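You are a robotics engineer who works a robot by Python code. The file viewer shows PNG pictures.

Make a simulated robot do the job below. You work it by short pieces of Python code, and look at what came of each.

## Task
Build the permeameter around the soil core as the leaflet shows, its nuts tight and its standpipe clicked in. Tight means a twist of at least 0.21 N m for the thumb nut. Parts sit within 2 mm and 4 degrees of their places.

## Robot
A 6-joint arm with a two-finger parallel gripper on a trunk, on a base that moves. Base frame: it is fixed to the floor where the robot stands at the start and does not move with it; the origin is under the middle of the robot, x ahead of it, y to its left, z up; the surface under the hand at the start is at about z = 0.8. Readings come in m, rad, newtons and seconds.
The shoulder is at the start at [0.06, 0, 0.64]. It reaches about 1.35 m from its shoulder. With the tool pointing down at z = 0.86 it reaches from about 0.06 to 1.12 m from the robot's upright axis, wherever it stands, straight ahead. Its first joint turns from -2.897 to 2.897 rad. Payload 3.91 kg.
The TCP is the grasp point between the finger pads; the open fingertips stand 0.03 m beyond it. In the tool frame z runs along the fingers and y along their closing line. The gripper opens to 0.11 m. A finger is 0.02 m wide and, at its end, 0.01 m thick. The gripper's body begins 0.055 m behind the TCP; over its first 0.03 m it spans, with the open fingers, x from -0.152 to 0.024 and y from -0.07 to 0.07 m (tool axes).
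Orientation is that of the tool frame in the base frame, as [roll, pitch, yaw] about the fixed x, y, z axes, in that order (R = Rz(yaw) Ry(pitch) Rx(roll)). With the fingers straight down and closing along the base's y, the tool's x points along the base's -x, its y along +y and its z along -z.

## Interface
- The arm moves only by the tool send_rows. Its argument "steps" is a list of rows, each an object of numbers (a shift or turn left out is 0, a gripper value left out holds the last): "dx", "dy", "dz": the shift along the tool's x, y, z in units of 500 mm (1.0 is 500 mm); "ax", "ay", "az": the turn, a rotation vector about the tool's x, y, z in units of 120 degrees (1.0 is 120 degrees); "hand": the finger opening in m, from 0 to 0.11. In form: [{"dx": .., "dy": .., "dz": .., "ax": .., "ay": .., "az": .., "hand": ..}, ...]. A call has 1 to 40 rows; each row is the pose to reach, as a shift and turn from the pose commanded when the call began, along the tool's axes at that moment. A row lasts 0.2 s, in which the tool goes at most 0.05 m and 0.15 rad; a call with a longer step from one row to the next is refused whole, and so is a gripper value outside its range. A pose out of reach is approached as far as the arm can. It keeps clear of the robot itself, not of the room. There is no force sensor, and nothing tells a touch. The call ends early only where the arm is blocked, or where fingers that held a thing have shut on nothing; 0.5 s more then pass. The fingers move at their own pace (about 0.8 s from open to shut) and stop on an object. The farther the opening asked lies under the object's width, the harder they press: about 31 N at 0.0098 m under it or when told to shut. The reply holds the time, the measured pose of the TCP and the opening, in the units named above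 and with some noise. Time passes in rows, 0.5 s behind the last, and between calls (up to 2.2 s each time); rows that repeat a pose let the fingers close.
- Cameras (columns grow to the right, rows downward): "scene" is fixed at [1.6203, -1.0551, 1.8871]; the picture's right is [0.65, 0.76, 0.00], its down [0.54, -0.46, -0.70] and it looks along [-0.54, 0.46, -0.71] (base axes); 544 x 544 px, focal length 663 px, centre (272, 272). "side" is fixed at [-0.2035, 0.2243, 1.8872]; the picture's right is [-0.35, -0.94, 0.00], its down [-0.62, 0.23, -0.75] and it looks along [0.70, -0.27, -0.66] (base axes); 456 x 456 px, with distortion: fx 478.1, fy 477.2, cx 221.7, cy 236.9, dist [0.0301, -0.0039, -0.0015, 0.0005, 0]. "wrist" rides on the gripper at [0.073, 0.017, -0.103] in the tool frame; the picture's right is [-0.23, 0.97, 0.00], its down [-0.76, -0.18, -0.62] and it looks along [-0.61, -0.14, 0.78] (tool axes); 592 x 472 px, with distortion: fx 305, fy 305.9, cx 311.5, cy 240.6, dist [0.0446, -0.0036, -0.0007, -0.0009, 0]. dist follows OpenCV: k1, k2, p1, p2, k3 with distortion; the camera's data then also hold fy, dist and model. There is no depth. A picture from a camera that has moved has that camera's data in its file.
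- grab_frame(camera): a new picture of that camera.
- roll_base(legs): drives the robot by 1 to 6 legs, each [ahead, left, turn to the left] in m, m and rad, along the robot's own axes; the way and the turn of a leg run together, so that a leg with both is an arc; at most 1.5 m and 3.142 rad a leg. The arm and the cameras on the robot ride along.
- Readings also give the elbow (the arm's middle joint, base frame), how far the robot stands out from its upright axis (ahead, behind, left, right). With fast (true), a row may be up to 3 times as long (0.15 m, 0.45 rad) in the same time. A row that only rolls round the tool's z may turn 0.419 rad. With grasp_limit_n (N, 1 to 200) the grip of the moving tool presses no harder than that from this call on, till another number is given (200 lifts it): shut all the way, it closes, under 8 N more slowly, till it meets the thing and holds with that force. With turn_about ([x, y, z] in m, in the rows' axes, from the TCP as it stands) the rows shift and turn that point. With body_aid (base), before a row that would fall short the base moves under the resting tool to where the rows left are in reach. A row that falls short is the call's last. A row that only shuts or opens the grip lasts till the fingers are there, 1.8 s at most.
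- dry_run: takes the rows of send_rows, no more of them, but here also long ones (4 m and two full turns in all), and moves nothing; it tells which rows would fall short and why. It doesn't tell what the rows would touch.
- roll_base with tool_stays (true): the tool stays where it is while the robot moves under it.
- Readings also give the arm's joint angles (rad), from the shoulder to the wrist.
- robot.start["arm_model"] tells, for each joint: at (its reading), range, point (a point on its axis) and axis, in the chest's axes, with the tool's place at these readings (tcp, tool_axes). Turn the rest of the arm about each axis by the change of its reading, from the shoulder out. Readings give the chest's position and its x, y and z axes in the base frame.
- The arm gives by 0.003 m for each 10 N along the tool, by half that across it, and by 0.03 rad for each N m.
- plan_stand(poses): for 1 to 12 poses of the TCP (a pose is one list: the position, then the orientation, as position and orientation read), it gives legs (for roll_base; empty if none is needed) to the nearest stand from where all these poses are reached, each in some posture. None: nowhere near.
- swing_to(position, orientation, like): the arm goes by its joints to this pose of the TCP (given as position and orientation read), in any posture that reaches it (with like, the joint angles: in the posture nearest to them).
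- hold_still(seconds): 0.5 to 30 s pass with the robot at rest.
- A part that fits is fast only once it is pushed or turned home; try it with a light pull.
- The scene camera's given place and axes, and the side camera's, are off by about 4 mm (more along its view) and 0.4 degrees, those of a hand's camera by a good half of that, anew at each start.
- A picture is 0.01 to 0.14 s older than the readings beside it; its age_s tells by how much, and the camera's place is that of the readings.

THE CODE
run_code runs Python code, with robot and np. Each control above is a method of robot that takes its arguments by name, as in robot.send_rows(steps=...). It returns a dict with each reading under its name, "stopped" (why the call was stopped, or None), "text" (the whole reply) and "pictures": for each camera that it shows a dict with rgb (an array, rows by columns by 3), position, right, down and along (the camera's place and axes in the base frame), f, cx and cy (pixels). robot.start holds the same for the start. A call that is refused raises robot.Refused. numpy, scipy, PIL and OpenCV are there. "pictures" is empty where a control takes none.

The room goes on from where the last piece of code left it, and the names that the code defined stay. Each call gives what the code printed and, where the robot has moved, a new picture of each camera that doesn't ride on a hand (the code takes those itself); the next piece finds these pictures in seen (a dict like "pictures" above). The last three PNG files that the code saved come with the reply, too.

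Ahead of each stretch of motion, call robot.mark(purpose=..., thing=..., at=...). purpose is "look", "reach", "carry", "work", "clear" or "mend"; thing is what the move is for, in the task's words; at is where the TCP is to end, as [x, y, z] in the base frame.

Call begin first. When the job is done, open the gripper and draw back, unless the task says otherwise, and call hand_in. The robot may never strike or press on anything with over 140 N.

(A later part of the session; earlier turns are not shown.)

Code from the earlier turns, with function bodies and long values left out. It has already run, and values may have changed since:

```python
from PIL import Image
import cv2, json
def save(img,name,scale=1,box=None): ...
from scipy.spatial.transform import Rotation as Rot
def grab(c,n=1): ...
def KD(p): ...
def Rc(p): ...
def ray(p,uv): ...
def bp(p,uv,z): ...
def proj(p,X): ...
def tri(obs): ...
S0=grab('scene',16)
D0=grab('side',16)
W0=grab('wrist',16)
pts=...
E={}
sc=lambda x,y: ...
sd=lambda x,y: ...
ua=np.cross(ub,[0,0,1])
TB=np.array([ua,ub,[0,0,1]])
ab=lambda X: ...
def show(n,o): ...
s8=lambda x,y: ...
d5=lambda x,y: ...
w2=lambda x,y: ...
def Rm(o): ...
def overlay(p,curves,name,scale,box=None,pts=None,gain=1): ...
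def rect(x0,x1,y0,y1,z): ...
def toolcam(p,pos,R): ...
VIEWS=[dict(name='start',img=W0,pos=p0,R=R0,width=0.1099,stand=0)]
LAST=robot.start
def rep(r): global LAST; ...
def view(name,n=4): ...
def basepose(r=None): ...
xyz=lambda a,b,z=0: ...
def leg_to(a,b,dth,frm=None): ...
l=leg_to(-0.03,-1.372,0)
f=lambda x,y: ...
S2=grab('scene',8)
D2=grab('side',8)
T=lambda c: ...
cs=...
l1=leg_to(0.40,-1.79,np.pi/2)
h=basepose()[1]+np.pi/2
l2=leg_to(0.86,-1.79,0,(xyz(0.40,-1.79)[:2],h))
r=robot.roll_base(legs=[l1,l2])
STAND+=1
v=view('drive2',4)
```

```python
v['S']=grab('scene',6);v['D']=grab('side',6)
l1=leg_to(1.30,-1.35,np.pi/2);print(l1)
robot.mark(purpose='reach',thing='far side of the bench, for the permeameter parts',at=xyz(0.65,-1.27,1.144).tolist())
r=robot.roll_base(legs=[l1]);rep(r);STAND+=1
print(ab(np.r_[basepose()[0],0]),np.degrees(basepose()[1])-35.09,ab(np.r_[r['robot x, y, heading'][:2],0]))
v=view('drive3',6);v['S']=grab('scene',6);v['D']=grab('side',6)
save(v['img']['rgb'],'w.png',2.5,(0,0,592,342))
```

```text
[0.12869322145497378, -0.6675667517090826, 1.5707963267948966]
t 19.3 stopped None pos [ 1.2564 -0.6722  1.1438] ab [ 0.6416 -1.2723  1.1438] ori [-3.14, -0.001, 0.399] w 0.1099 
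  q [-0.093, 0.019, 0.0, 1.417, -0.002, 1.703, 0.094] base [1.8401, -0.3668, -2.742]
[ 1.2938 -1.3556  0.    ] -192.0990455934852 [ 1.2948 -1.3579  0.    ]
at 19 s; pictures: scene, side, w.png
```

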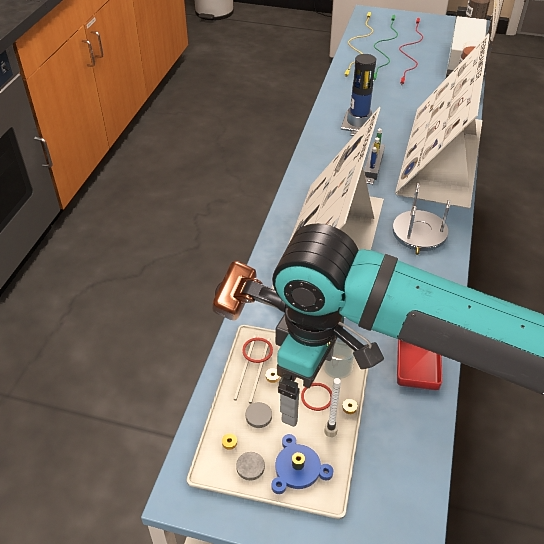

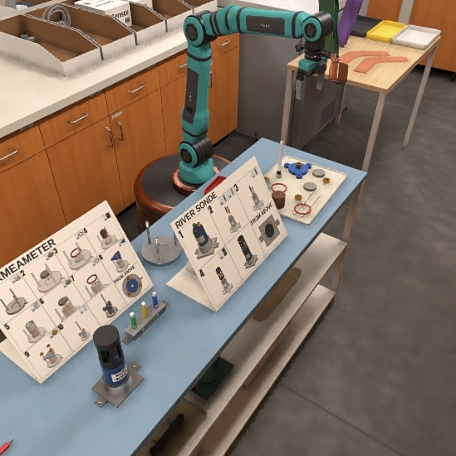

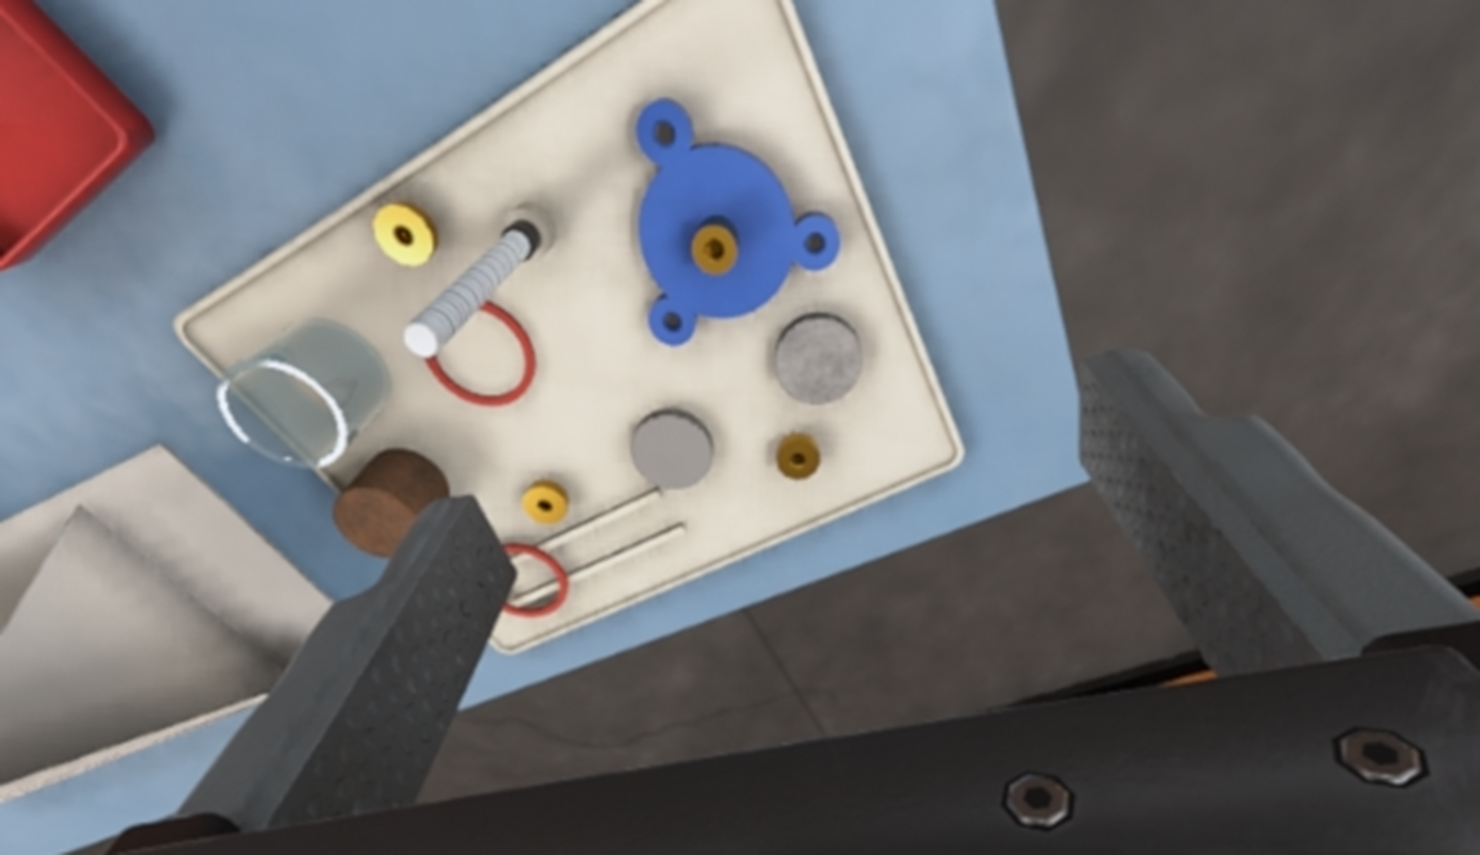

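```python
l1=leg_to(1.28,-0.735,np.radians(20));print(l1)
robot.mark(purpose='reach',thing='stand between the parts tray and the permeameter base',at=xyz(0.64,-0.88,1.144).tolist())
r=robot.roll_base(legs=[l1]);rep(r);STAND+=1
print(ab(np.r_[basepose()[0],0]),np.degrees(basepose()[1])-35.09,ab(np.r_[r['robot x, y, heading'][:2],0]))
v=view('drive4',6);v['S']=grab('scene',6);v['D']=grab('side',6)
save(v['img']['rgb'],'w.png',2.5,(0,0,592,342))
d=robot.dry_run(steps=[{'dx':0}]);print(d)
```

```text
[0.03665396898306962, -0.6228034812225225, 0.3490658503988659]
t 22.9 stopped None pos [ 1.0333 -0.3595  1.1433] ab [ 0.6388 -0.8882  1.1433] ori [-3.14, 0.0, 0.746] w 0.1099 
  q [-0.093, 0.019, 0.0, 1.417, -0.002, 1.703, 0.094] base [1.4736, 0.1279, -2.391]
[ 1.2814 -0.7458  0.    ] -172.23778786005937 [ 1.2793 -0.7424  0.    ]
{'stopped': None, 'text': 'every row is in reach', 'every row is in reach': '', 'pictures': {}}
at 23 s; pictures: scene, side, w.png
```

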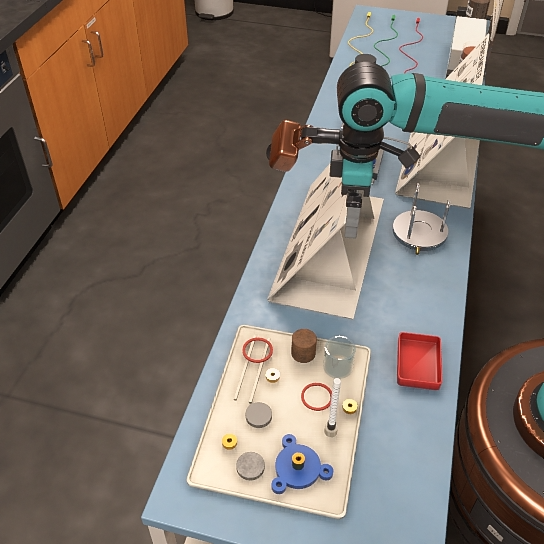

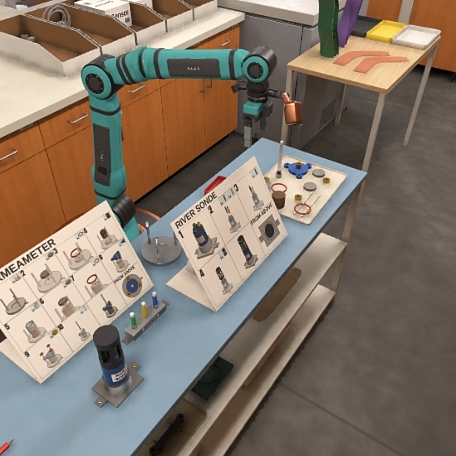

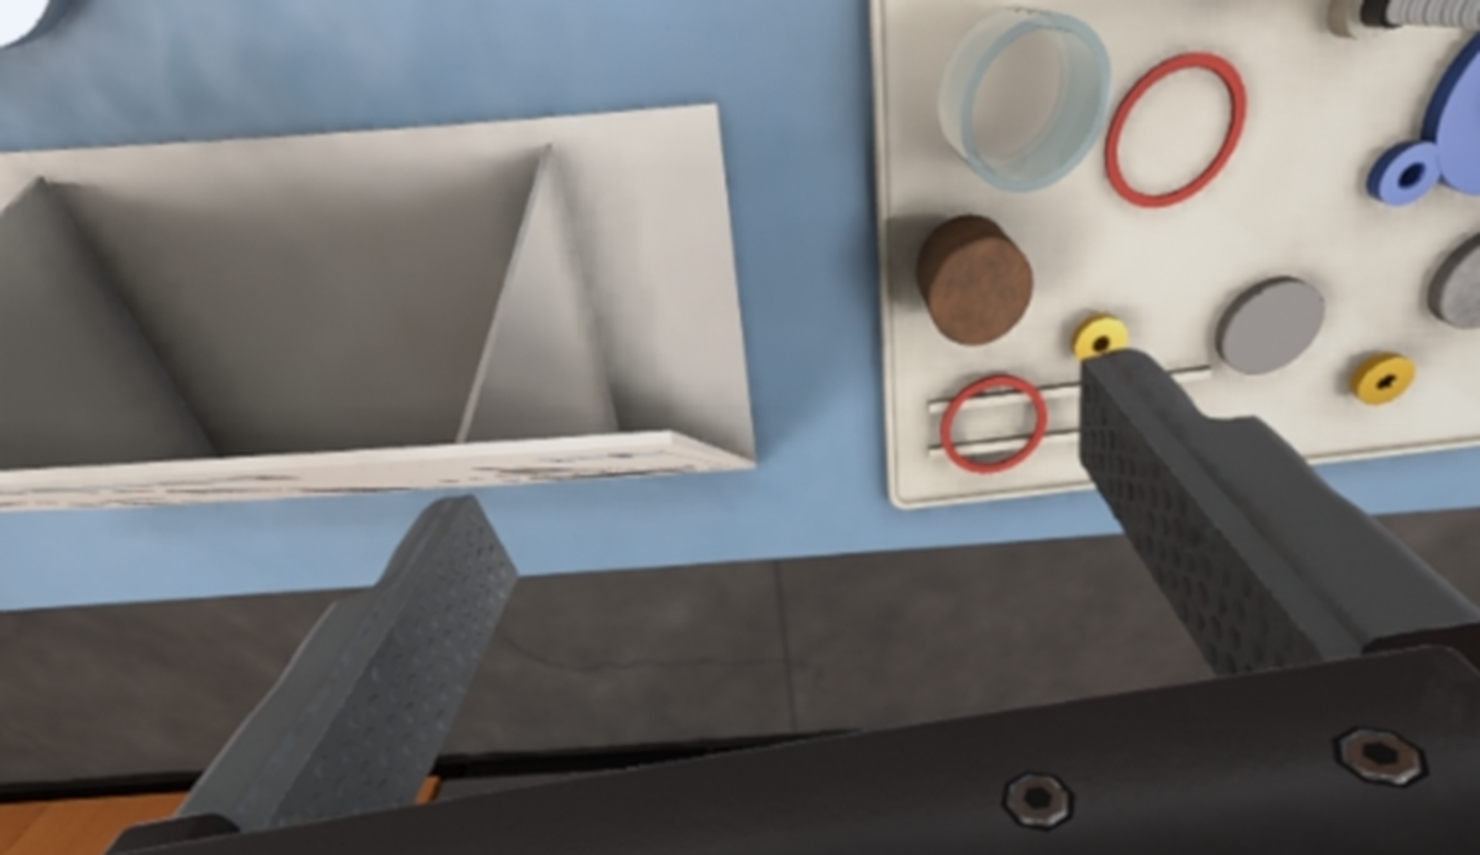

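```python
for v in VIEWS:
    q=toolcam(v['img'],v['pos'],v['R']);print(v['name'],v['img']['position'],v['img']['along'][2],v['img']['right'][2],v['pos'][2],'|',q['position'],q['along'],q['right'])
print(LAST['pictures'].keys())
v=VIEWS[-1]
T=lambda c:v['pos']+c@v['R'].T
cs=[T(rect(-.152,.024,-.07,.07,-.055)),T(rect(-.02,.02,-.06,.06,-.055)),T(rect(-.01,.01,.055,.065,.03)),T(rect(-.01,.01,-.055,-.065,.03)),T(np.array([[0,0,0],[0,0,-.205]]))]
overlay(v['S'],cs,'c.png',6,(255,50,435,250))
overlay(v['D'],cs,'d.png',10,(215,40,315,160))
v=VIEWS[-2]
overlay(v['S'],[],'c2.png',5.5,(205,220,395,430))
```

```text
start [0.5815 0.0725 1.2458] -0.7821999999999998 -0.0010000000000000005 1.1442 | [ 0.0738  0.0172 -0.1016] [-0.607  -0.1388  0.7826] [-0.2249  0.9744 -0.0015]
leaflet [0.5097 0.2887 1.2456] -0.7821999999999999 -0.0028 1.1439 | [ 0.0738  0.0156 -0.1017] [-0.6062 -0.1423  0.7824] [-0.227   0.9739  0.0012]
drive1 [ 1.2652 -0.825   1.2471] -0.782 -0.0031 1.1441 | [ 0.0727  0.0181 -0.103 ] [-0.6065 -0.1425  0.7822] [-0.2268  0.9739  0.0015]
drive2 [ 1.4285 -0.4535  1.2472] -0.7817 0.001 1.1446 | [ 0.0726  0.0168 -0.1027] [-0.6076 -0.1379  0.7822] [-0.2269  0.9739 -0.0045]
drive3 [ 1.3314 -0.6601  1.246 ] -0.7813 -0.0005 1.1438 | [ 0.0739  0.0178 -0.1022] [-0.6089 -0.1394  0.7809] [-0.2245  0.9745 -0.0013]
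drive4 [ 1.0979 -0.3226  1.2471] -0.7815 -0.0014 1.1433 | [ 0.0725  0.0166 -0.1038] [-0.6072 -0.1419  0.7817] [-0.2278  0.9737 -0.0002]
dict_keys([])
at 23 s; pictures: c.png, d.png, c2.png
```

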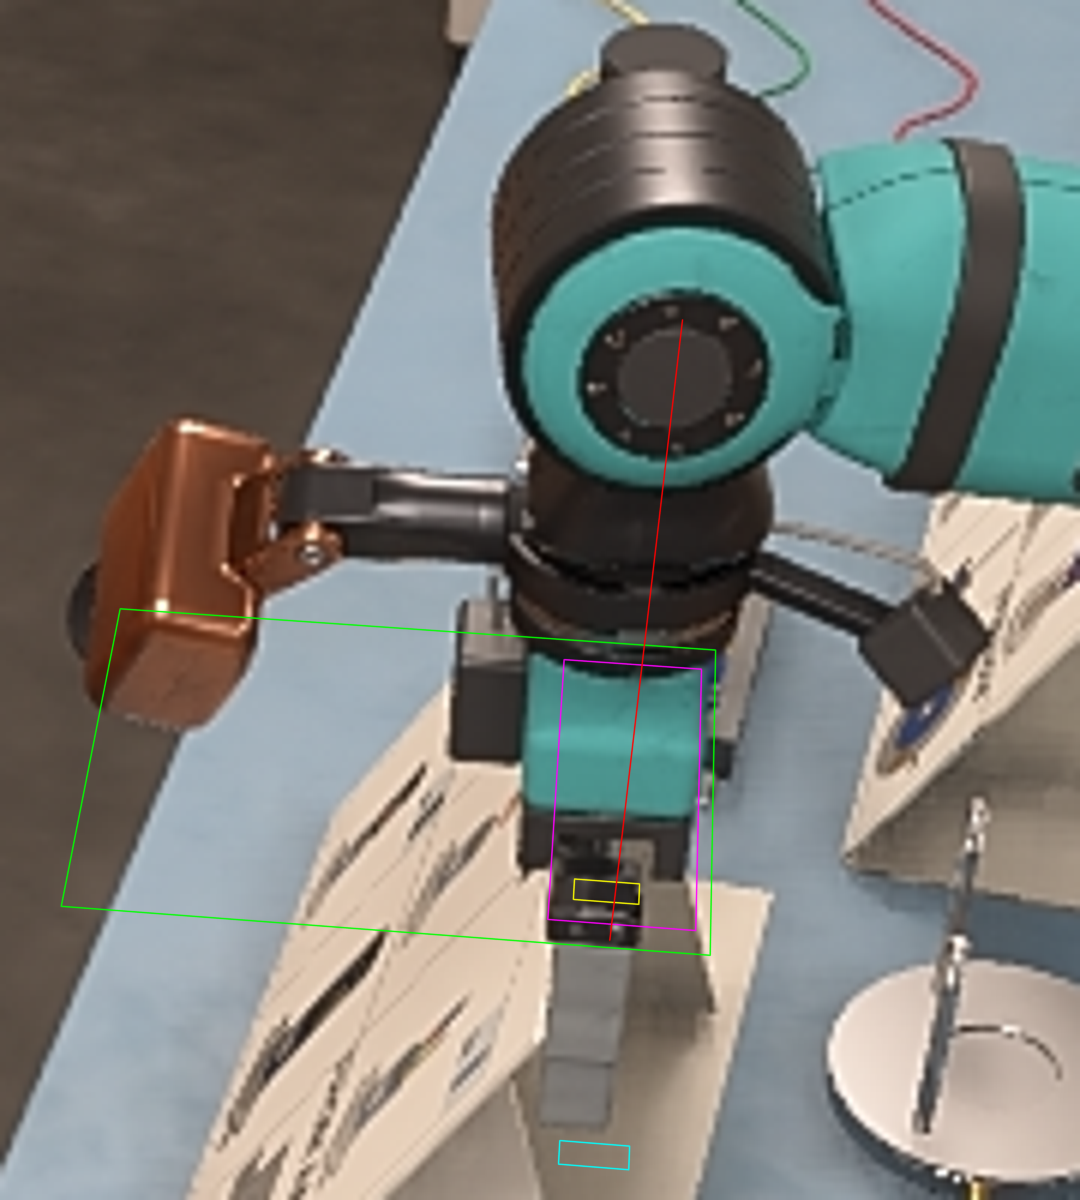

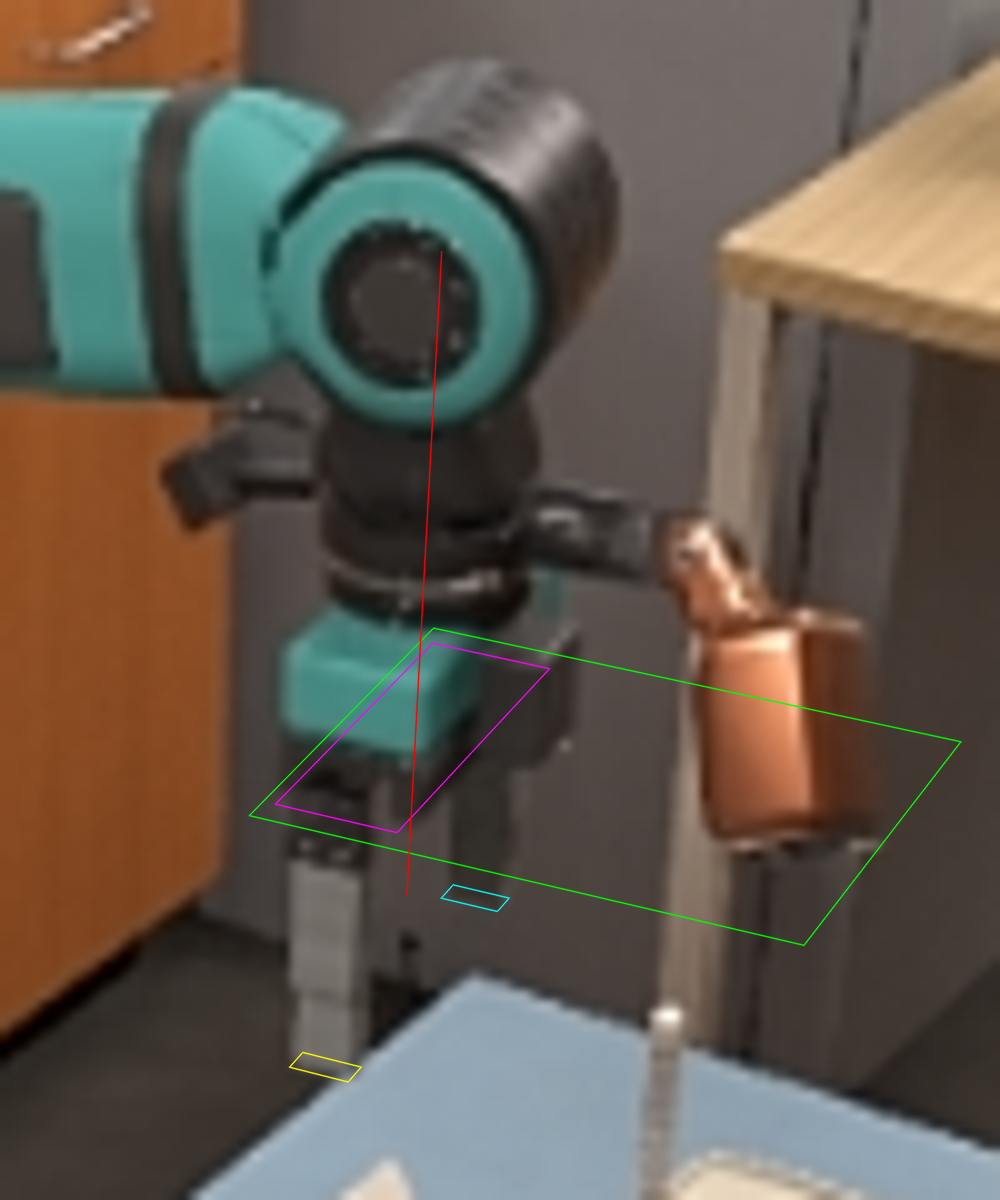

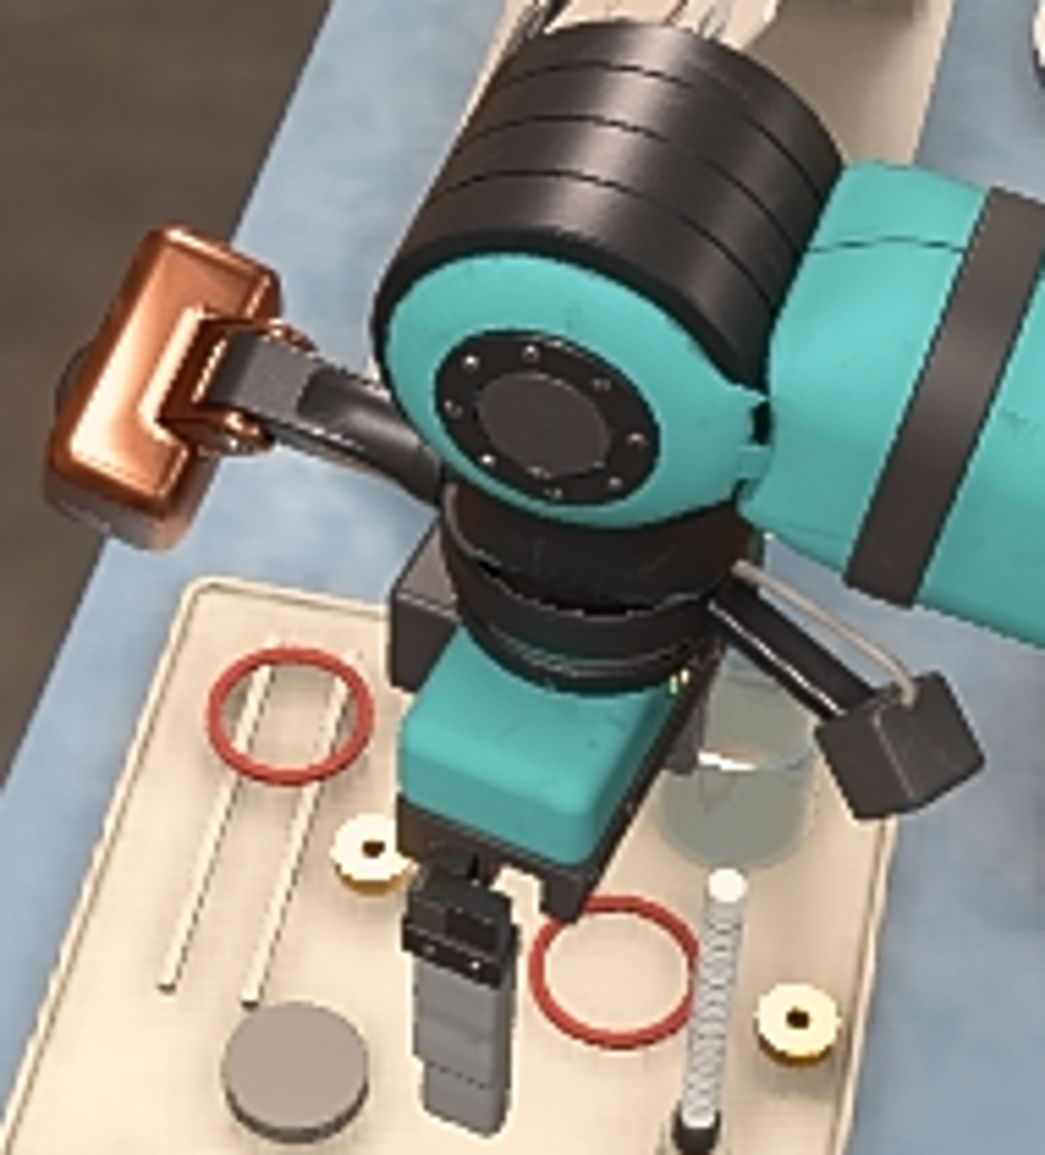

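```python
A0=np.degrees(np.arctan2(ua[1],ua[0]))
def Rphi(phi,tilt=0,tx=0):
    s=np.radians(phi+A0);x=-np.array([np.cos(s),np.sin(s),0]);z=np.array([0,0,-1.]);R=np.c_[x,np.cross(z,x),z]
    return R@Rot.from_rotvec([np.radians(tx),-np.radians(tilt),0]).as_matrix()
def phi_of(R):
    y=R[:,1];return (np.degrees(np.arctan2(y[1],y[0]))-90-A0)%360
# commanded state: a,b,z,phi,tilt,hand,tx
CS=np.array([*ab(LAST['position']),phi_of(Rm(LAST['orientation'])),0,0.11,0]);CS[2]=1.144
pose=lambda s:(np.array(s[:3])@TB,Rphi(s[3],s[4],s[6]))
CP,CR=pose(CS);print(CS)
KEY={'a':0,'b':1,'z':2,'phi':3,'tilt':4,'hand':5,'tx':6}
def plan(wps,blend=0.5,start=None):
    s=(CS if start is None else start).copy();ts=[0];ss=[s.copy()]
    for w in wps:
        n=s.copy()
        if 'p' in w: n[:len(w['p'])]=w['p']
        for k,i in KEY.items():
            if k in w:n[i]=w[k]
        T=max(np.linalg.norm(n[:3]-s[:3])/w.get('v',0.22),np.linalg.norm((n-s)[[3,4,6]])/w.get('w',40),w.get('T',0.02))
        ts.append(ts[-1]+T);ss.append(n);s=n
    ss=np.array(ss);N=int(np.ceil((ts[-1]+blend)/0.2-1e-6));tt=np.linspace(0,ts[-1]+blend,N+1)[1:]
    off=np.linspace(0,blend,21)
    return np.array([[np.interp(t-off,ts,ss[:,j]).mean() for j in range(7)] for t in tt])
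def rows_of(S):
    out=[]
    for s in S:
        p,R=pose(s);d=(p-CP)@CR/0.5;a=Rot.from_matrix(CR.T@R).as_rotvec()/np.radians(120)
        out.append(dict(dx=float(d[0]),dy=float(d[1]),dz=float(d[2]),ax=float(a[0]),ay=float(a[1]),az=float(a[2]),hand=float(np.clip(round(s[5],5),0,0.11))))
    return out
LOG=[]
def go(S,quiet=False,**kw):
    global CS,CP,CR,LAST
    assert len(S)<=40
    r=robot.send_rows(steps=rows_of(S),**kw);LAST=r
    CS=S[-1].copy();CP,CR=pose(CS)
    e=ab(np.array(r['position'])-CP)*1000;er=ab(Rot.from_matrix(Rm(r['orientation'])@CR.T).as_rotvec())*1000
    LOG.append(dict(cs=CS.copy(),r={k:x for k,x in r.items() if k!='pictures'},e=e,er=er,stand=STAND))
    print('t %.1f'%r['time_s'],'cmd',CS[:6],'err mm',np.round(e,1),'mrad',np.round(er,1),'w',r['width'],'' if quiet else r['joint angles'])
    if r['stopped']:
        print(r['text']);raise RuntimeError('stopped: '+str(r['stopped']))
    return r
def mark(purpose,thing,S): robot.mark(purpose=purpose,thing=thing,at=[round(float(x),4) for x in pose(S[-1])[0]])
def seg(p,q,n): return np.linspace(p,q,n)
def quad(a0,z0,a1,z1,b0,b1): return np.concatenate([seg([a0,b,z0],[a1,b,z1],40) for b in np.linspace(b0,b1,50)])
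OB={'L2':(np.concatenate([quad(.467,.81,.623,1.07,-.855,-.432),seg([.645,-.79,.81],[.61,-.79,1.04],30),seg([.645,-.5,.81],[.61,-.5,1.04],30)]),0.002),
    'L1':(quad(.69,.81,.845,1.07,-.415,.01),0.002),'pipe':(seg([.664,-1.137,.81],[.664,-1.137,.972],50),0.007),
    'studs':(np.concatenate([seg([a,b,.82],[a,b,.908],45) for a,b in[(.742,-.493),(.744,-.58),(.818,-.536)]]),0.004)}
def boxes(w):
    return {'fing+':((-.01,w/2,-.055),(.01,w/2+.015,.03)),'fing-':((-.01,-w/2-.015,-.055),(.01,-w/2,.03)),'body':((-.024,-.058,-.105),(.024,.058,-.055)),
    'box':((-.048,-.018,-.11),(-.024,.018,-.07)),'neck':((-.037,-.037,-.2),(.037,.037,-.1)),'brk':((-.11,-.012,-.15),(0,.012,-.12)),'cop':((-.153,-.04,-.13),(-.1,.04,-.06)),'cam':((.06,0,-.13),(.1,.037,-.088)),'camb':((.03,0,-.14),(.07,.03,-.11))}
def armpts(s):
    p,R=pose(s);W=p-0.205*R[:,2];Sh=np.array(LAST['chest position']);d=W-Sh;h=np.hypot(d[0],d[1]);u=np.array([d[0],d[1],0])/h;L=np.linalg.norm(d)
    an=np.arctan2(d[2],h)+np.arccos(np.clip((.595**2+L*L-.549**2)/(2*.595*L),-1,1));El=Sh+.595*(u*np.cos(an)+np.array([0,0,np.sin(an)]))
    az=(np.degrees(np.arctan2(d[1],d[0]))-A0)%360
    return Sh,El,W,L,az-s[3]
def check(S,dry=True):
    SS=np.concatenate([seg(a,b,3)[1:] for a,b in zip(np.r_[[CS],S[:-1]],S)]) if dry else S
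    res={}
    for i,s in enumerate(SS):
        p,R=pose(s);Sh,El,W,L,j6=armpts(s)
        for k,(P_,rad) in OB.items():
            X=P_@TB;Y=(X-p)@R
            ds={n:np.linalg.norm(np.maximum(np.maximum(np.array(lo)-Y,Y-np.array(hi)),0),axis=1).min()-rad for n,(lo,hi) in boxes(s[5]).items()}
            e=El+[0,0,.03]-W;t=np.clip((X-W)@e/(e@e),0,1);ds['forearm']=(np.linalg.norm(X-W-t[:,None]*e,axis=1)-.045-.02*t).min()-rad
            ds['wrist']=np.linalg.norm(X-W,axis=1).min()-.06-rad
            n=min(ds,key=ds.get)
            if k not in res or ds[n]<res[k][0]: res[k]=(round(float(ds[n]),3),n,i//2)
    print(len(S),'rows',res,'maxL %.3f'%max(armpts(s)[3] for s in S),'j6',np.round([min(armpts(s)[4] for s in S),max(armpts(s)[4] for s in S)]),robot.dry_run(steps=rows_of(S))['text'] if dry else '')
S=plan([dict(p=(0.56,-1.03,1.13),phi=240,hand=0.1),dict(p=(0.527,-1.139,1.0),phi=290,tilt=3,hand=0.075)]);check(S)
```

```text
[  0.6388  -0.8882   1.144  187.6534   0.       0.11     0.    ]
16 rows {'L2': (0.04, 'fing-', 2), 'L1': (0.413, 'forearm', 0), 'pipe': (0.073, 'fing+', 13), 'studs': (0.329, 'fing-', 0)} maxL 0.991 j6 [-82.   4.] every row is in reach
at 23 s; pictures: scene, side
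```

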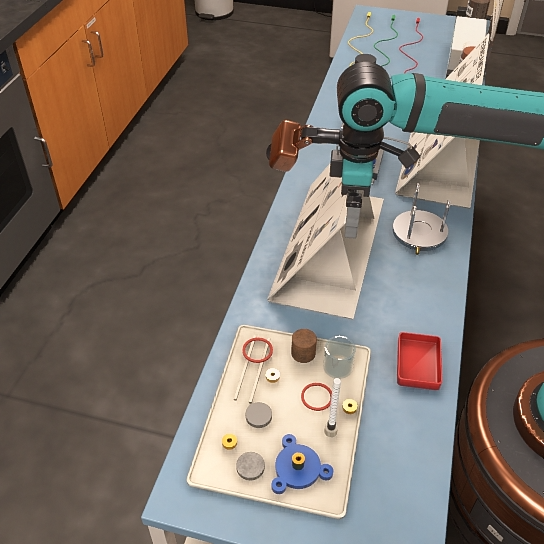

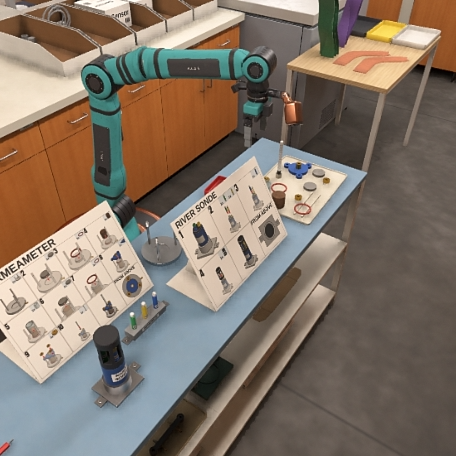

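```python
robot.mark(purpose='reach',thing='lower porous stone',at=xyz(0.527,-1.139,0.845).tolist())
S=plan([dict(p=(0.61,-0.95,1.135),phi=210,hand=0.103),dict(p=(0.565,-1.04,1.07),phi=250,tilt=2,hand=0.09)]);check(S);go(S)
v=view('s1a',6);v['S']=grab('scene',4);v['D']=grab('side',4);save(v['img']['rgb'],'w.png',2.2,(0,0,592,342))
S=plan([dict(p=(0.529,-1.132,0.94),phi=298,tilt=5,hand=0.075)]);check(S);go(S)
v=view('s1b',6);v['S']=grab('scene',4);v['D']=grab('side',4);save(v['img']['rgb'],'w2.png',2.2,(0,0,592,342))
```

```text
11 rows {'L2': (0.038, 'fing-', 2), 'L1': (0.413, 'forearm', 0), 'pipe': (0.099, 'fing+', 10), 'studs': (0.329, 'fing-', 0)} maxL 0.952 j6 [-47.   4.] every row is in reach
t 26.6 cmd [  0.565  -1.04    1.07  250.      2.      0.09 ] err mm [ 0.2  2.5 -0.6] mrad [3.3 0.5 2.8] w 0.0892 [-0.269, 0.194, 0.0, 1.342, 0.023, 1.58, -0.82]
9 rows {'L2': (0.12, 'cam', 2), 'L1': (0.425, 'forearm', 0), 'pipe': (0.067, 'fing+', 4), 'studs': (0.409, 'forearm', 8)} maxL 0.952 j6 [-91. -48.] every row is in reach
t 29.0 cmd [  0.529  -1.132   0.94  298.      5.      0.075] err mm [0.9 0.9 0.8] mrad [1.4 0.1 1.1] w 0.0772 [-0.344, 0.326, 0.0, 1.396, 0.087, 1.415, -1.597]
at 29 s; pictures: scene, side, w.png, w2.png
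```

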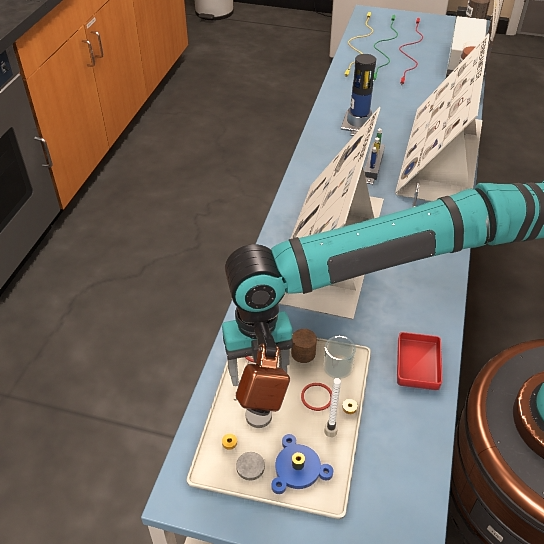

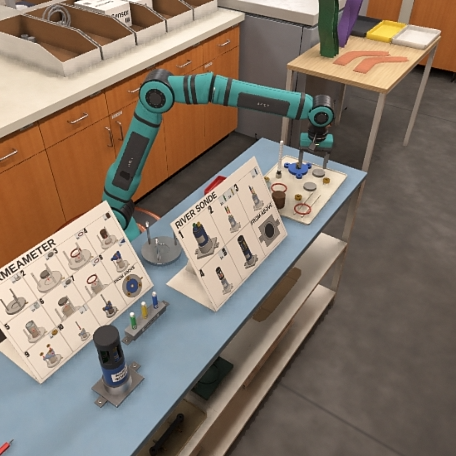

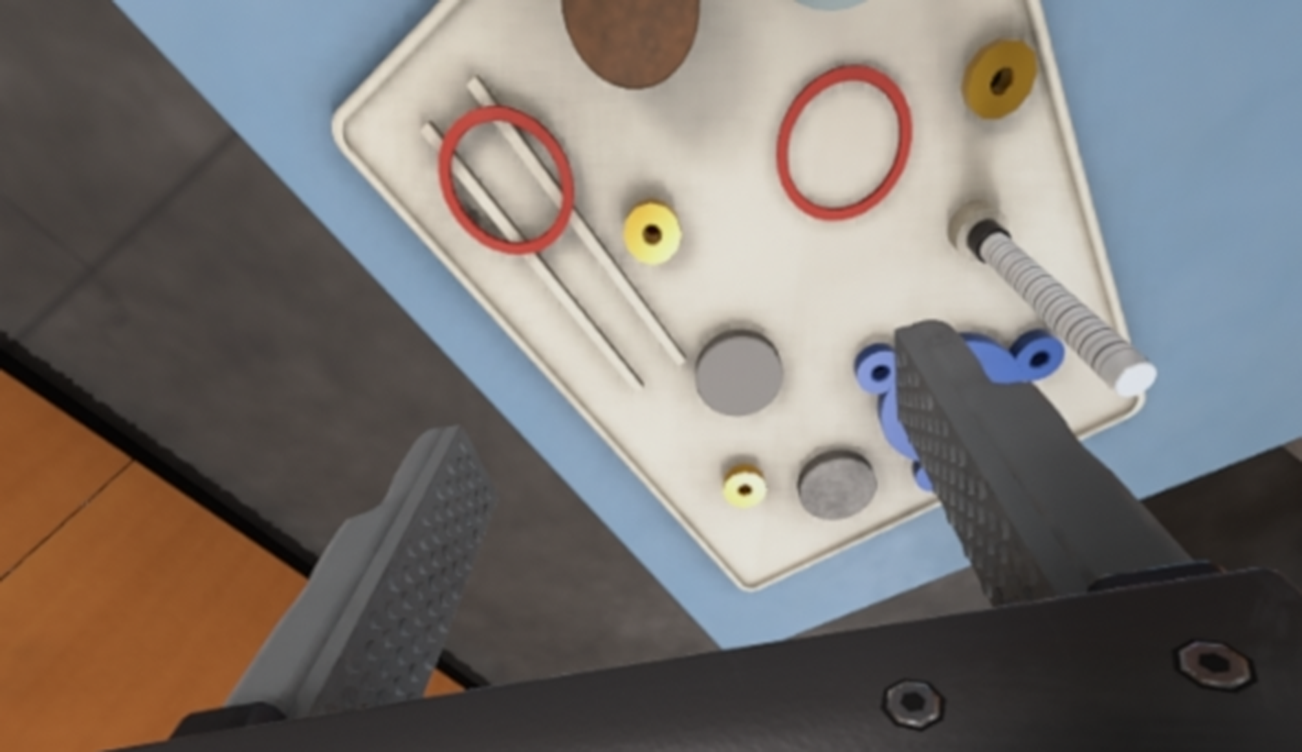

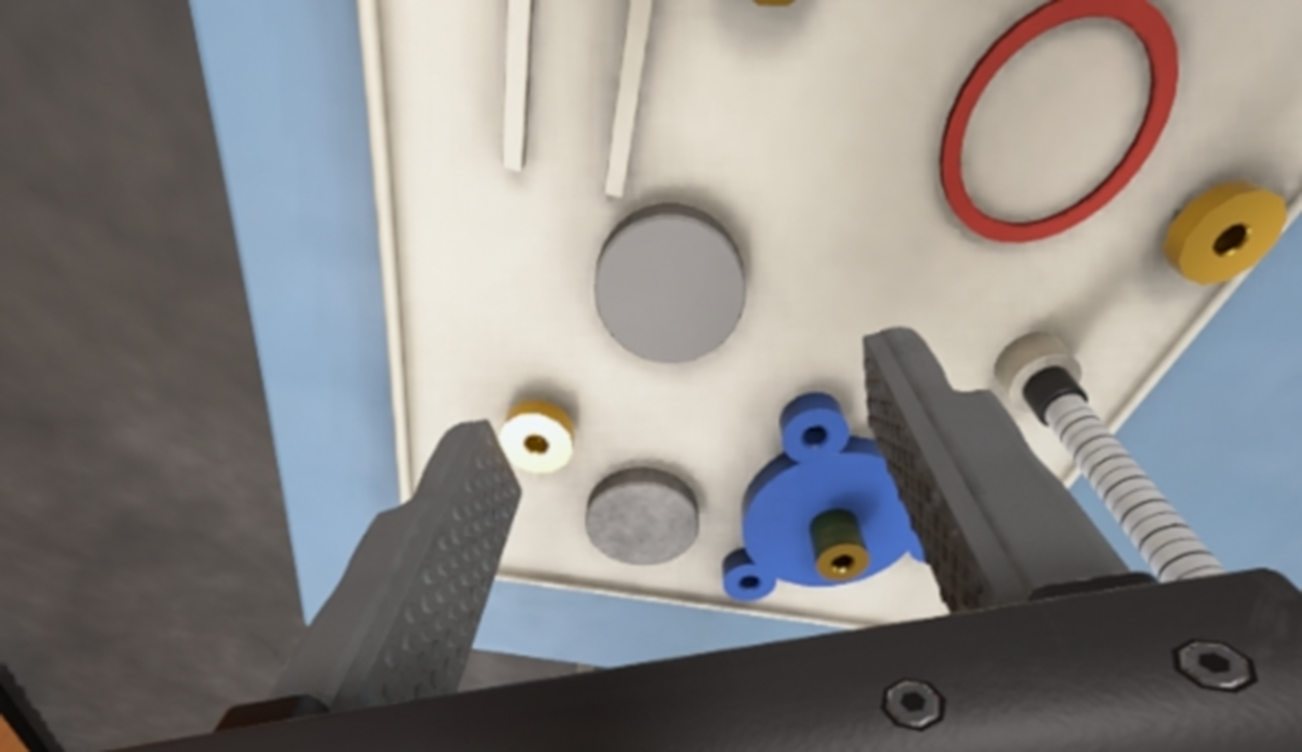

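```python
from scipy.optimize import least_squares
from scipy.ndimage import map_coordinates, gaussian_filter1d
from scipy.sparse import lil_matrix
# nominal hand-eye: mean over views
qs=[toolcam(v['img'],v['pos'],v['R']) for v in VIEWS]
HP0=np.mean([q['position'] for q in qs],0);HR0=Rot.from_matrix([Rc(q).T for q in qs]).mean().as_matrix();print(HP0,HR0.T)
def VW(n): return [v for v in VIEWS if v['name']==n][-1]
def prior_pose(v):
    if 'pp' not in v:
        Rcam=Rc(v['img']).T;R2=Rcam@HR0.T;p2=v['img']['position']-R2@HP0
        R=Rot.from_matrix([v['R'],R2]).mean().as_matrix();v['pp']=(TB@(v['pos']+p2)/2,TB@R);v['p2']=(TB@p2,TB@R2)
    return v['pp']
rv=lambda w:Rot.from_rotvec(w).as_matrix()
PAR={'he':np.zeros(6),'S':np.zeros(6),'D':np.zeros(6)}
PRI={'he':(np.zeros(6),np.array([.003,.003,.005,.005,.005,.005])),'S':(np.zeros(6),np.array([.005,.005,.01,.007,.007,.007])),'D':(np.zeros(6),np.array([.005,.005,.01,.007,.007,.007]))}
def toolpose(n,P=None):
    P=P or PAR;p,R=prior_pose(VW(n));d=P.get('v:'+n,np.zeros(6));return p+d[:3],rv(d[3:])@R
def cam(n,P=None,img=None):
    P=P or PAR
    if n in('S','D'):
        b={'S':S0,'D':D0}[n];R=TB@Rc(b).T;d=P[n];p=TB@b['position']+R@d[:3];R=R@rv(d[3:])
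    else:
        if n=='tool': b=W0;tp,tR=np.zeros(3),np.eye(3)
        else: b=VW(n)['img'];tp,tR=toolpose(n,P)
        d=P['he'];p=tp+tR@(HP0+HR0@d[:3]);R=tR@HR0@rv(d[3:])
    q=dict(b);q.update(position=p,right=R[:,0],down=R[:,1],along=R[:,2],R=R)
    if img is not None:q['rgb']=img['rgb'] if isinstance(img,dict) else img
    return q
def und(p,uv):
    K,D=KD(p);n=cv2.undistortPoints(np.array(uv,float).reshape(-1,1,2),K,D).reshape(-1,2);return np.c_[n,np.ones(len(n))]
OBS={}
def addview(n):
    if n not in('S','D','tool') and 'v:'+n not in PAR: PAR['v:'+n]=np.zeros(6);PRI['v:'+n]=(np.zeros(6),np.array([.0004]*3+[.001]*3))
def addpt(n,k,uv,sig=0.6):
    addview(n);OBS[(n,k)]=dict(t='pt',n=und(cam(n),uv),sig=sig)
def res_ob(key,o,P,c):
    X=P[key[1]];f=c['f']
    if o['t']=='pt':
        Y=(X[:3]-c['position'])@c['R'];return (Y[:2]/Y[2]-o['n'][0,:2])*f/o['sig']
    d=o['n']@c['R'].T
    if o['t']=='circ':
        t=(X[2]-c['position'][2])/d[:,2];Q=c['position']+d*t[:,None];e=Q[:,:2]-X[:2];rr=np.linalg.norm(e,axis=1);u=e/rr[:,None]
        g=np.c_[u,-(u*d[:,:2]).sum(1)/d[:,2]]*t[:,None];g=(g@c['R'])[:,:2]/f
        return ((rr-X[3])/np.linalg.norm(g,axis=1)-X[4])/o['sig']
    if o['t']=='cyl':   # silhouette of an upright cylinder
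        e=X[:2]-c['position'][:2];h=np.linalg.norm(d[:,:2],axis=1);u=d[:,:2]/h[:,None];t=(u@e)/h
        return ((np.abs(u[:,0]*e[1]-u[:,1]*e[0])-X[3])*f/t-X[4])/o['sig']
def solve(keys=None,it=8,verbose=True,obs=None,extra=None):
    obs=obs or OBS
    dep=lambda k:[k[1]]+([k[0]] if k[0] in('S','D') else ['he']+(['v:'+k[0]] if k[0]!='tool' else []))
    if keys is None: keys=sorted({d for k in obs for d in dep(k)})
    idx={};n=0
    for k in keys: idx[k]=n;n+=len(PAR[k])
    use=[k for k in obs if any(d in idx for d in dep(k))]
    for _ in range(it):
        H=np.eye(n)*1e-2;g=np.zeros(n);cams={v:cam(v) for v in {k[0] for k in use}};cd={};rms={}
        for k in use:
            o=obs[k];r=res_ob(k,o,PAR,cams[k[0]]);px=r*o['sig'];w=1/np.sqrt(1+(px/(1.5 if o['t']=='pt' else 0.5))**2);J=[];I=[];rms[k]=(np.sqrt(np.mean(px**2)),np.median(np.abs(px)))
            for d in dep(k):
                if d not in idx: continue
                for j in range(len(PAR[d])):
                    PAR[d][j]+=1e-6
                    if d==k[1]: c=cams[k[0]]
                    else:
                        if (k[0],d,j) not in cd: cd[(k[0],d,j)]=cam(k[0])
                        c=cd[(k[0],d,j)]
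                    J.append((res_ob(k,o,PAR,c)-r)/1e-6*w);I.append(idx[d]+j);PAR[d][j]-=1e-6
            J=np.array(J);H[np.ix_(I,I)]+=J@J.T;g[I]+=J@(r*w)
        for k in keys:
            if k in PRI:
                m,s=PRI[k];I=idx[k]+np.arange(len(m));H[I,I]+=1/s**2;g[I]+=(PAR[k]-m)/s**2
        for (k1,j1,k2,j2,dv,s) in LINK:
            ks=[(idx[k]+j,sg) for k,j,sg in((k1,j1,1),(k2,j2,-1)) if k in idx];r=PAR[k1][j1]-PAR[k2][j2]-dv
            for i,sg in ks:
                g[i]+=sg*r/s**2
                for i2,sg2 in ks:H[i,i2]+=sg*sg2/s**2
        dx=-np.linalg.solve(H,g)
        for k in keys: PAR[k]=PAR[k]+dx[idx[k]:idx[k]+len(PAR[k])]
    sd=np.sqrt(np.diag(np.linalg.inv(H)))
    if verbose:
        for k in keys:
            if verbose is True or any(k.startswith(x) for x in verbose): print('%-10s'%k,np.round(PAR[k]*1000,1),'+-',np.round(sd[idx[k]:idx[k]+len(PAR[k])]*1000,1))
        print('worst',[(k,round(v[0],2)) for k,v in sorted(rms.items(),key=lambda x:-x[1][0])[:6]],'median',np.median([v[0] for v in rms.values()]))
    return rms
LINK=[]
sc=lambda x,y:np.array([170+x/4.5,310+y/4.5]); sd=lambda x,y:np.array([245+x/9,130+y/9])
for k,(a,b) in pts.items():
    if k.startswith('tray'):continue
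    PAR[k]=ab(E[k]);addpt('S',k,sc(*a));addpt('D',k,sd(*b))
M={'drive3':(2.5,dict(nut3=(403,235),nut1=(545,505),nut2=(798,459),ear2=(664,132),ear3=(815,243),ear1=(673,322),coupler=(714,249),smooth=(672,451),speck=(818,361),pipe=(421,340),ringB=(480,353))),
'drive4':(2.5,dict(nut1=(1101,343),nut2=(1386,382),ear1=(1411,175),smooth=(1273,328),ringA=(994,425),ringB=(1175,133),core=(978,291))),
's1a':(2.2,dict(ringA=(507,182),ringB=(844,146),nut1=(652,234),nut2=(745,489),nut3=(1001,80),smooth=(738,376),speck=(837,489),ear1=(879,372),ear2=(1039,358),pipe=(1135,378))),
's1b':(2.2,dict(nut2=(536,443),nut3=(1230,239),ear1=(814,434),ear3=(749,581),coupler=(842,561),smooth=(670,294),speck=(642,523)))}
for n,(s,d) in M.items():
    for k,uv in d.items(): addpt(n,k,np.array(uv)/s)
for k,X in dict(At=(.741,-.491,.915),Bt=(.743,-.578,.915),Ct=(.816,-.535,.915),Ab=(.741,-.491,.82),Bb=(.743,-.578,.82),Cb=(.816,-.535,.82)).items():PAR[k]=np.array(X)
d12=lambda x,y:np.array([125+x/12,205+y/12]);lf=lambda x,y:np.array([592-60-x/2.6,472-130-y/2.6])
for n,k,uv in [('S','At',s8(385,187)),('D','At',d12(378,400)),('start','At',w2(656,533)),('D','Ab',d12(405,655)),('start','Ab',w2(650,463)),('S','Bt',s8(357,374)),('start','Bt',w2(583,592)),('S','Bb',s8(307,620)),('start','Bb',w2(587,520)),('D','Bb',d12(610,475)),('S','Ct',s8(628,330)),('D','Ct',d12(264,200)),('S','Cb',s8(570,568)),('D','Cb',d12(296,465)),('start','Cb',w2(680,532)),('leaflet','Ct',lf(1240,114)),('leaflet','Cb',lf(1153,215)),('leaflet','At',lf(1135,160)),('leaflet','Ab',lf(1058,260))]: addpt(n,k,uv,0.8)
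_=solve()
```

```text
[ 0.0732  0.0172 -0.1026] [[-0.2265  0.974  -0.0005]
 [-0.7617 -0.1774 -0.6231]
 [-0.607  -0.1407  0.7821]]
Ab         [ 751.4 -502.8  822.6] +- [2.4 3.4 5.4]
At         [ 749.2 -498.7  917. ] +- [1.4 1.8 3.9]
Bb         [ 751.  -589.5  823.9] +- [1.6 1.9 4.2]
Bt         [ 749.9 -585.6  915.2] +- [1.6 2.  4. ]
Cb         [ 826.4 -543.7  822.7] +- [1.8 1.9 4.3]
Ct         [ 824.9 -545.5  915.7] +- [2.  2.8 4.4]
D          [-1.3 -0.2 -2.3  1.5  0.5  0.6] +- [4.3 4.4 5.3 2.8 2.5 3.1]
S          [ 1.3  1.6 -8.5 -4.   3.  -1.9] +- [3.5 4.  4.  3.2 2.6 3.1]
core       [ 582.3 -980.1  859.5] +- [0.8 0.8 3.7]
coupler    [  627.2 -1231.    845.2] +- [0.7 0.7 3.5]
ear1       [  600.6 -1188.4   822.7] +- [0.6 0.6 3.5]
ear2       [  677.1 -1229.8   822.3] +- [0.7 0.7 3.6]
ear3       [  603.2 -1275.2   822.8] +- [0.7 0.7 3.5]
he         [ 0.8  2.2  2.7 -6.1 -2.6  2.6] +- [0.9 2.3 2.6 2.9 2.  1.8]
nut1       [  536.4 -1056.5   825.4] +- [0.7 0.6 3.6]
nut2       [  496.8 -1216.4   825.6] +- [0.6 0.7 3.5]
nut3       [  694.6 -1088.8   826. ] +- [0.7 0.6 3.5]
pipe       [  669.9 -1144.5   971.3] +- [0.6 0.6 3.3]
ringA      [  491.6 -1002.4   820.9] +- [0.8 0.7 3.8]
ringB      [  630.1 -1077.4   813.9] +- [0.6 0.6 3.6]
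smooth     [  532.9 -1147.9   821.8] +- [0.6 0.6 3.6]
speck      [  545.9 -1251.7   821.6] +- [0.6 0.7 3.5]
v:drive3   [ 0.1  0.2  0.   0.4 -0.1 -0.3] +- [0.4 0.4 0.4 1.  0.9 1. ]
v:drive4   [ 0.   0.1 -0.1  0.4 -0.2  0.1] +- [0.4 0.4 0.4 0.9 1.  1. ]
v:leaflet  [-0.1  0.  -0.1  0.3  0.2 -0.2] +- [0.4 0.4 0.4 1.  1.  1. ]
v:s1a      [ 0.1 -0.6  0.2 -1.  -0.3  0.1] +- [0.3 0.3 0.4 0.9 0.9 0.9]
v:s1b      [-0.3  0.3 -0.2  0.2  0.3  0.1] +- [0.4 0.4 0.4 1.  1.  1. ]
v:start    [ 0.1 -0.   0.1 -0.1 -0.1  0. ] +- [0.4 0.4 0.4 1.  1.  1. ]
worst [(('leaflet', 'Ct'), np.float64(40.77)), (('leaflet', 'Cb'), np.float64(36.49)), (('start', 'At'), np.float64(0.94)), (('leaflet', 'At'), np.float64(0.88)), (('start', 'Cb'), np.float64(0.59)), (('s1a', 'smooth'), np.float64(0.56))] median 0.15469963002590353
at 29 s; pictures: none, as the robot has not moved
```

```python
OBS[('leaflet','Bt')]=OBS.pop(('leaflet','Ct'));OBS[('leaflet','Bb')]=OBS.pop(('leaflet','Cb'))
def crop(img,box,scale,gain=1,grid=0):
    a=np.array(Image.fromarray(np.clip(img*gain,0,255).astype(np.uint8)).crop(box).resize((int((box[2]-box[0])*scale),int((box[3]-box[1])*scale)),Image.BICUBIC)).copy()
    return a
tiles=[]
for n,bl,br in [('drive3',(165,188),(420,130)),('s1a',(185,183),(395,135)),('s1b',(195,180),(380,138))]:
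    im=VW(n)['img']['rgb']
    tiles.append(np.vstack([crop(im,(bl[0],bl[1],bl[0]+50,bl[1]+60),8,1.2),crop(im,(br[0],br[1],br[0]+50,br[1]+60),8,1.2)]))
Image.fromarray(np.hstack(tiles)).save('t.png')
```

```text
at 29 s; pictures: t.png
```

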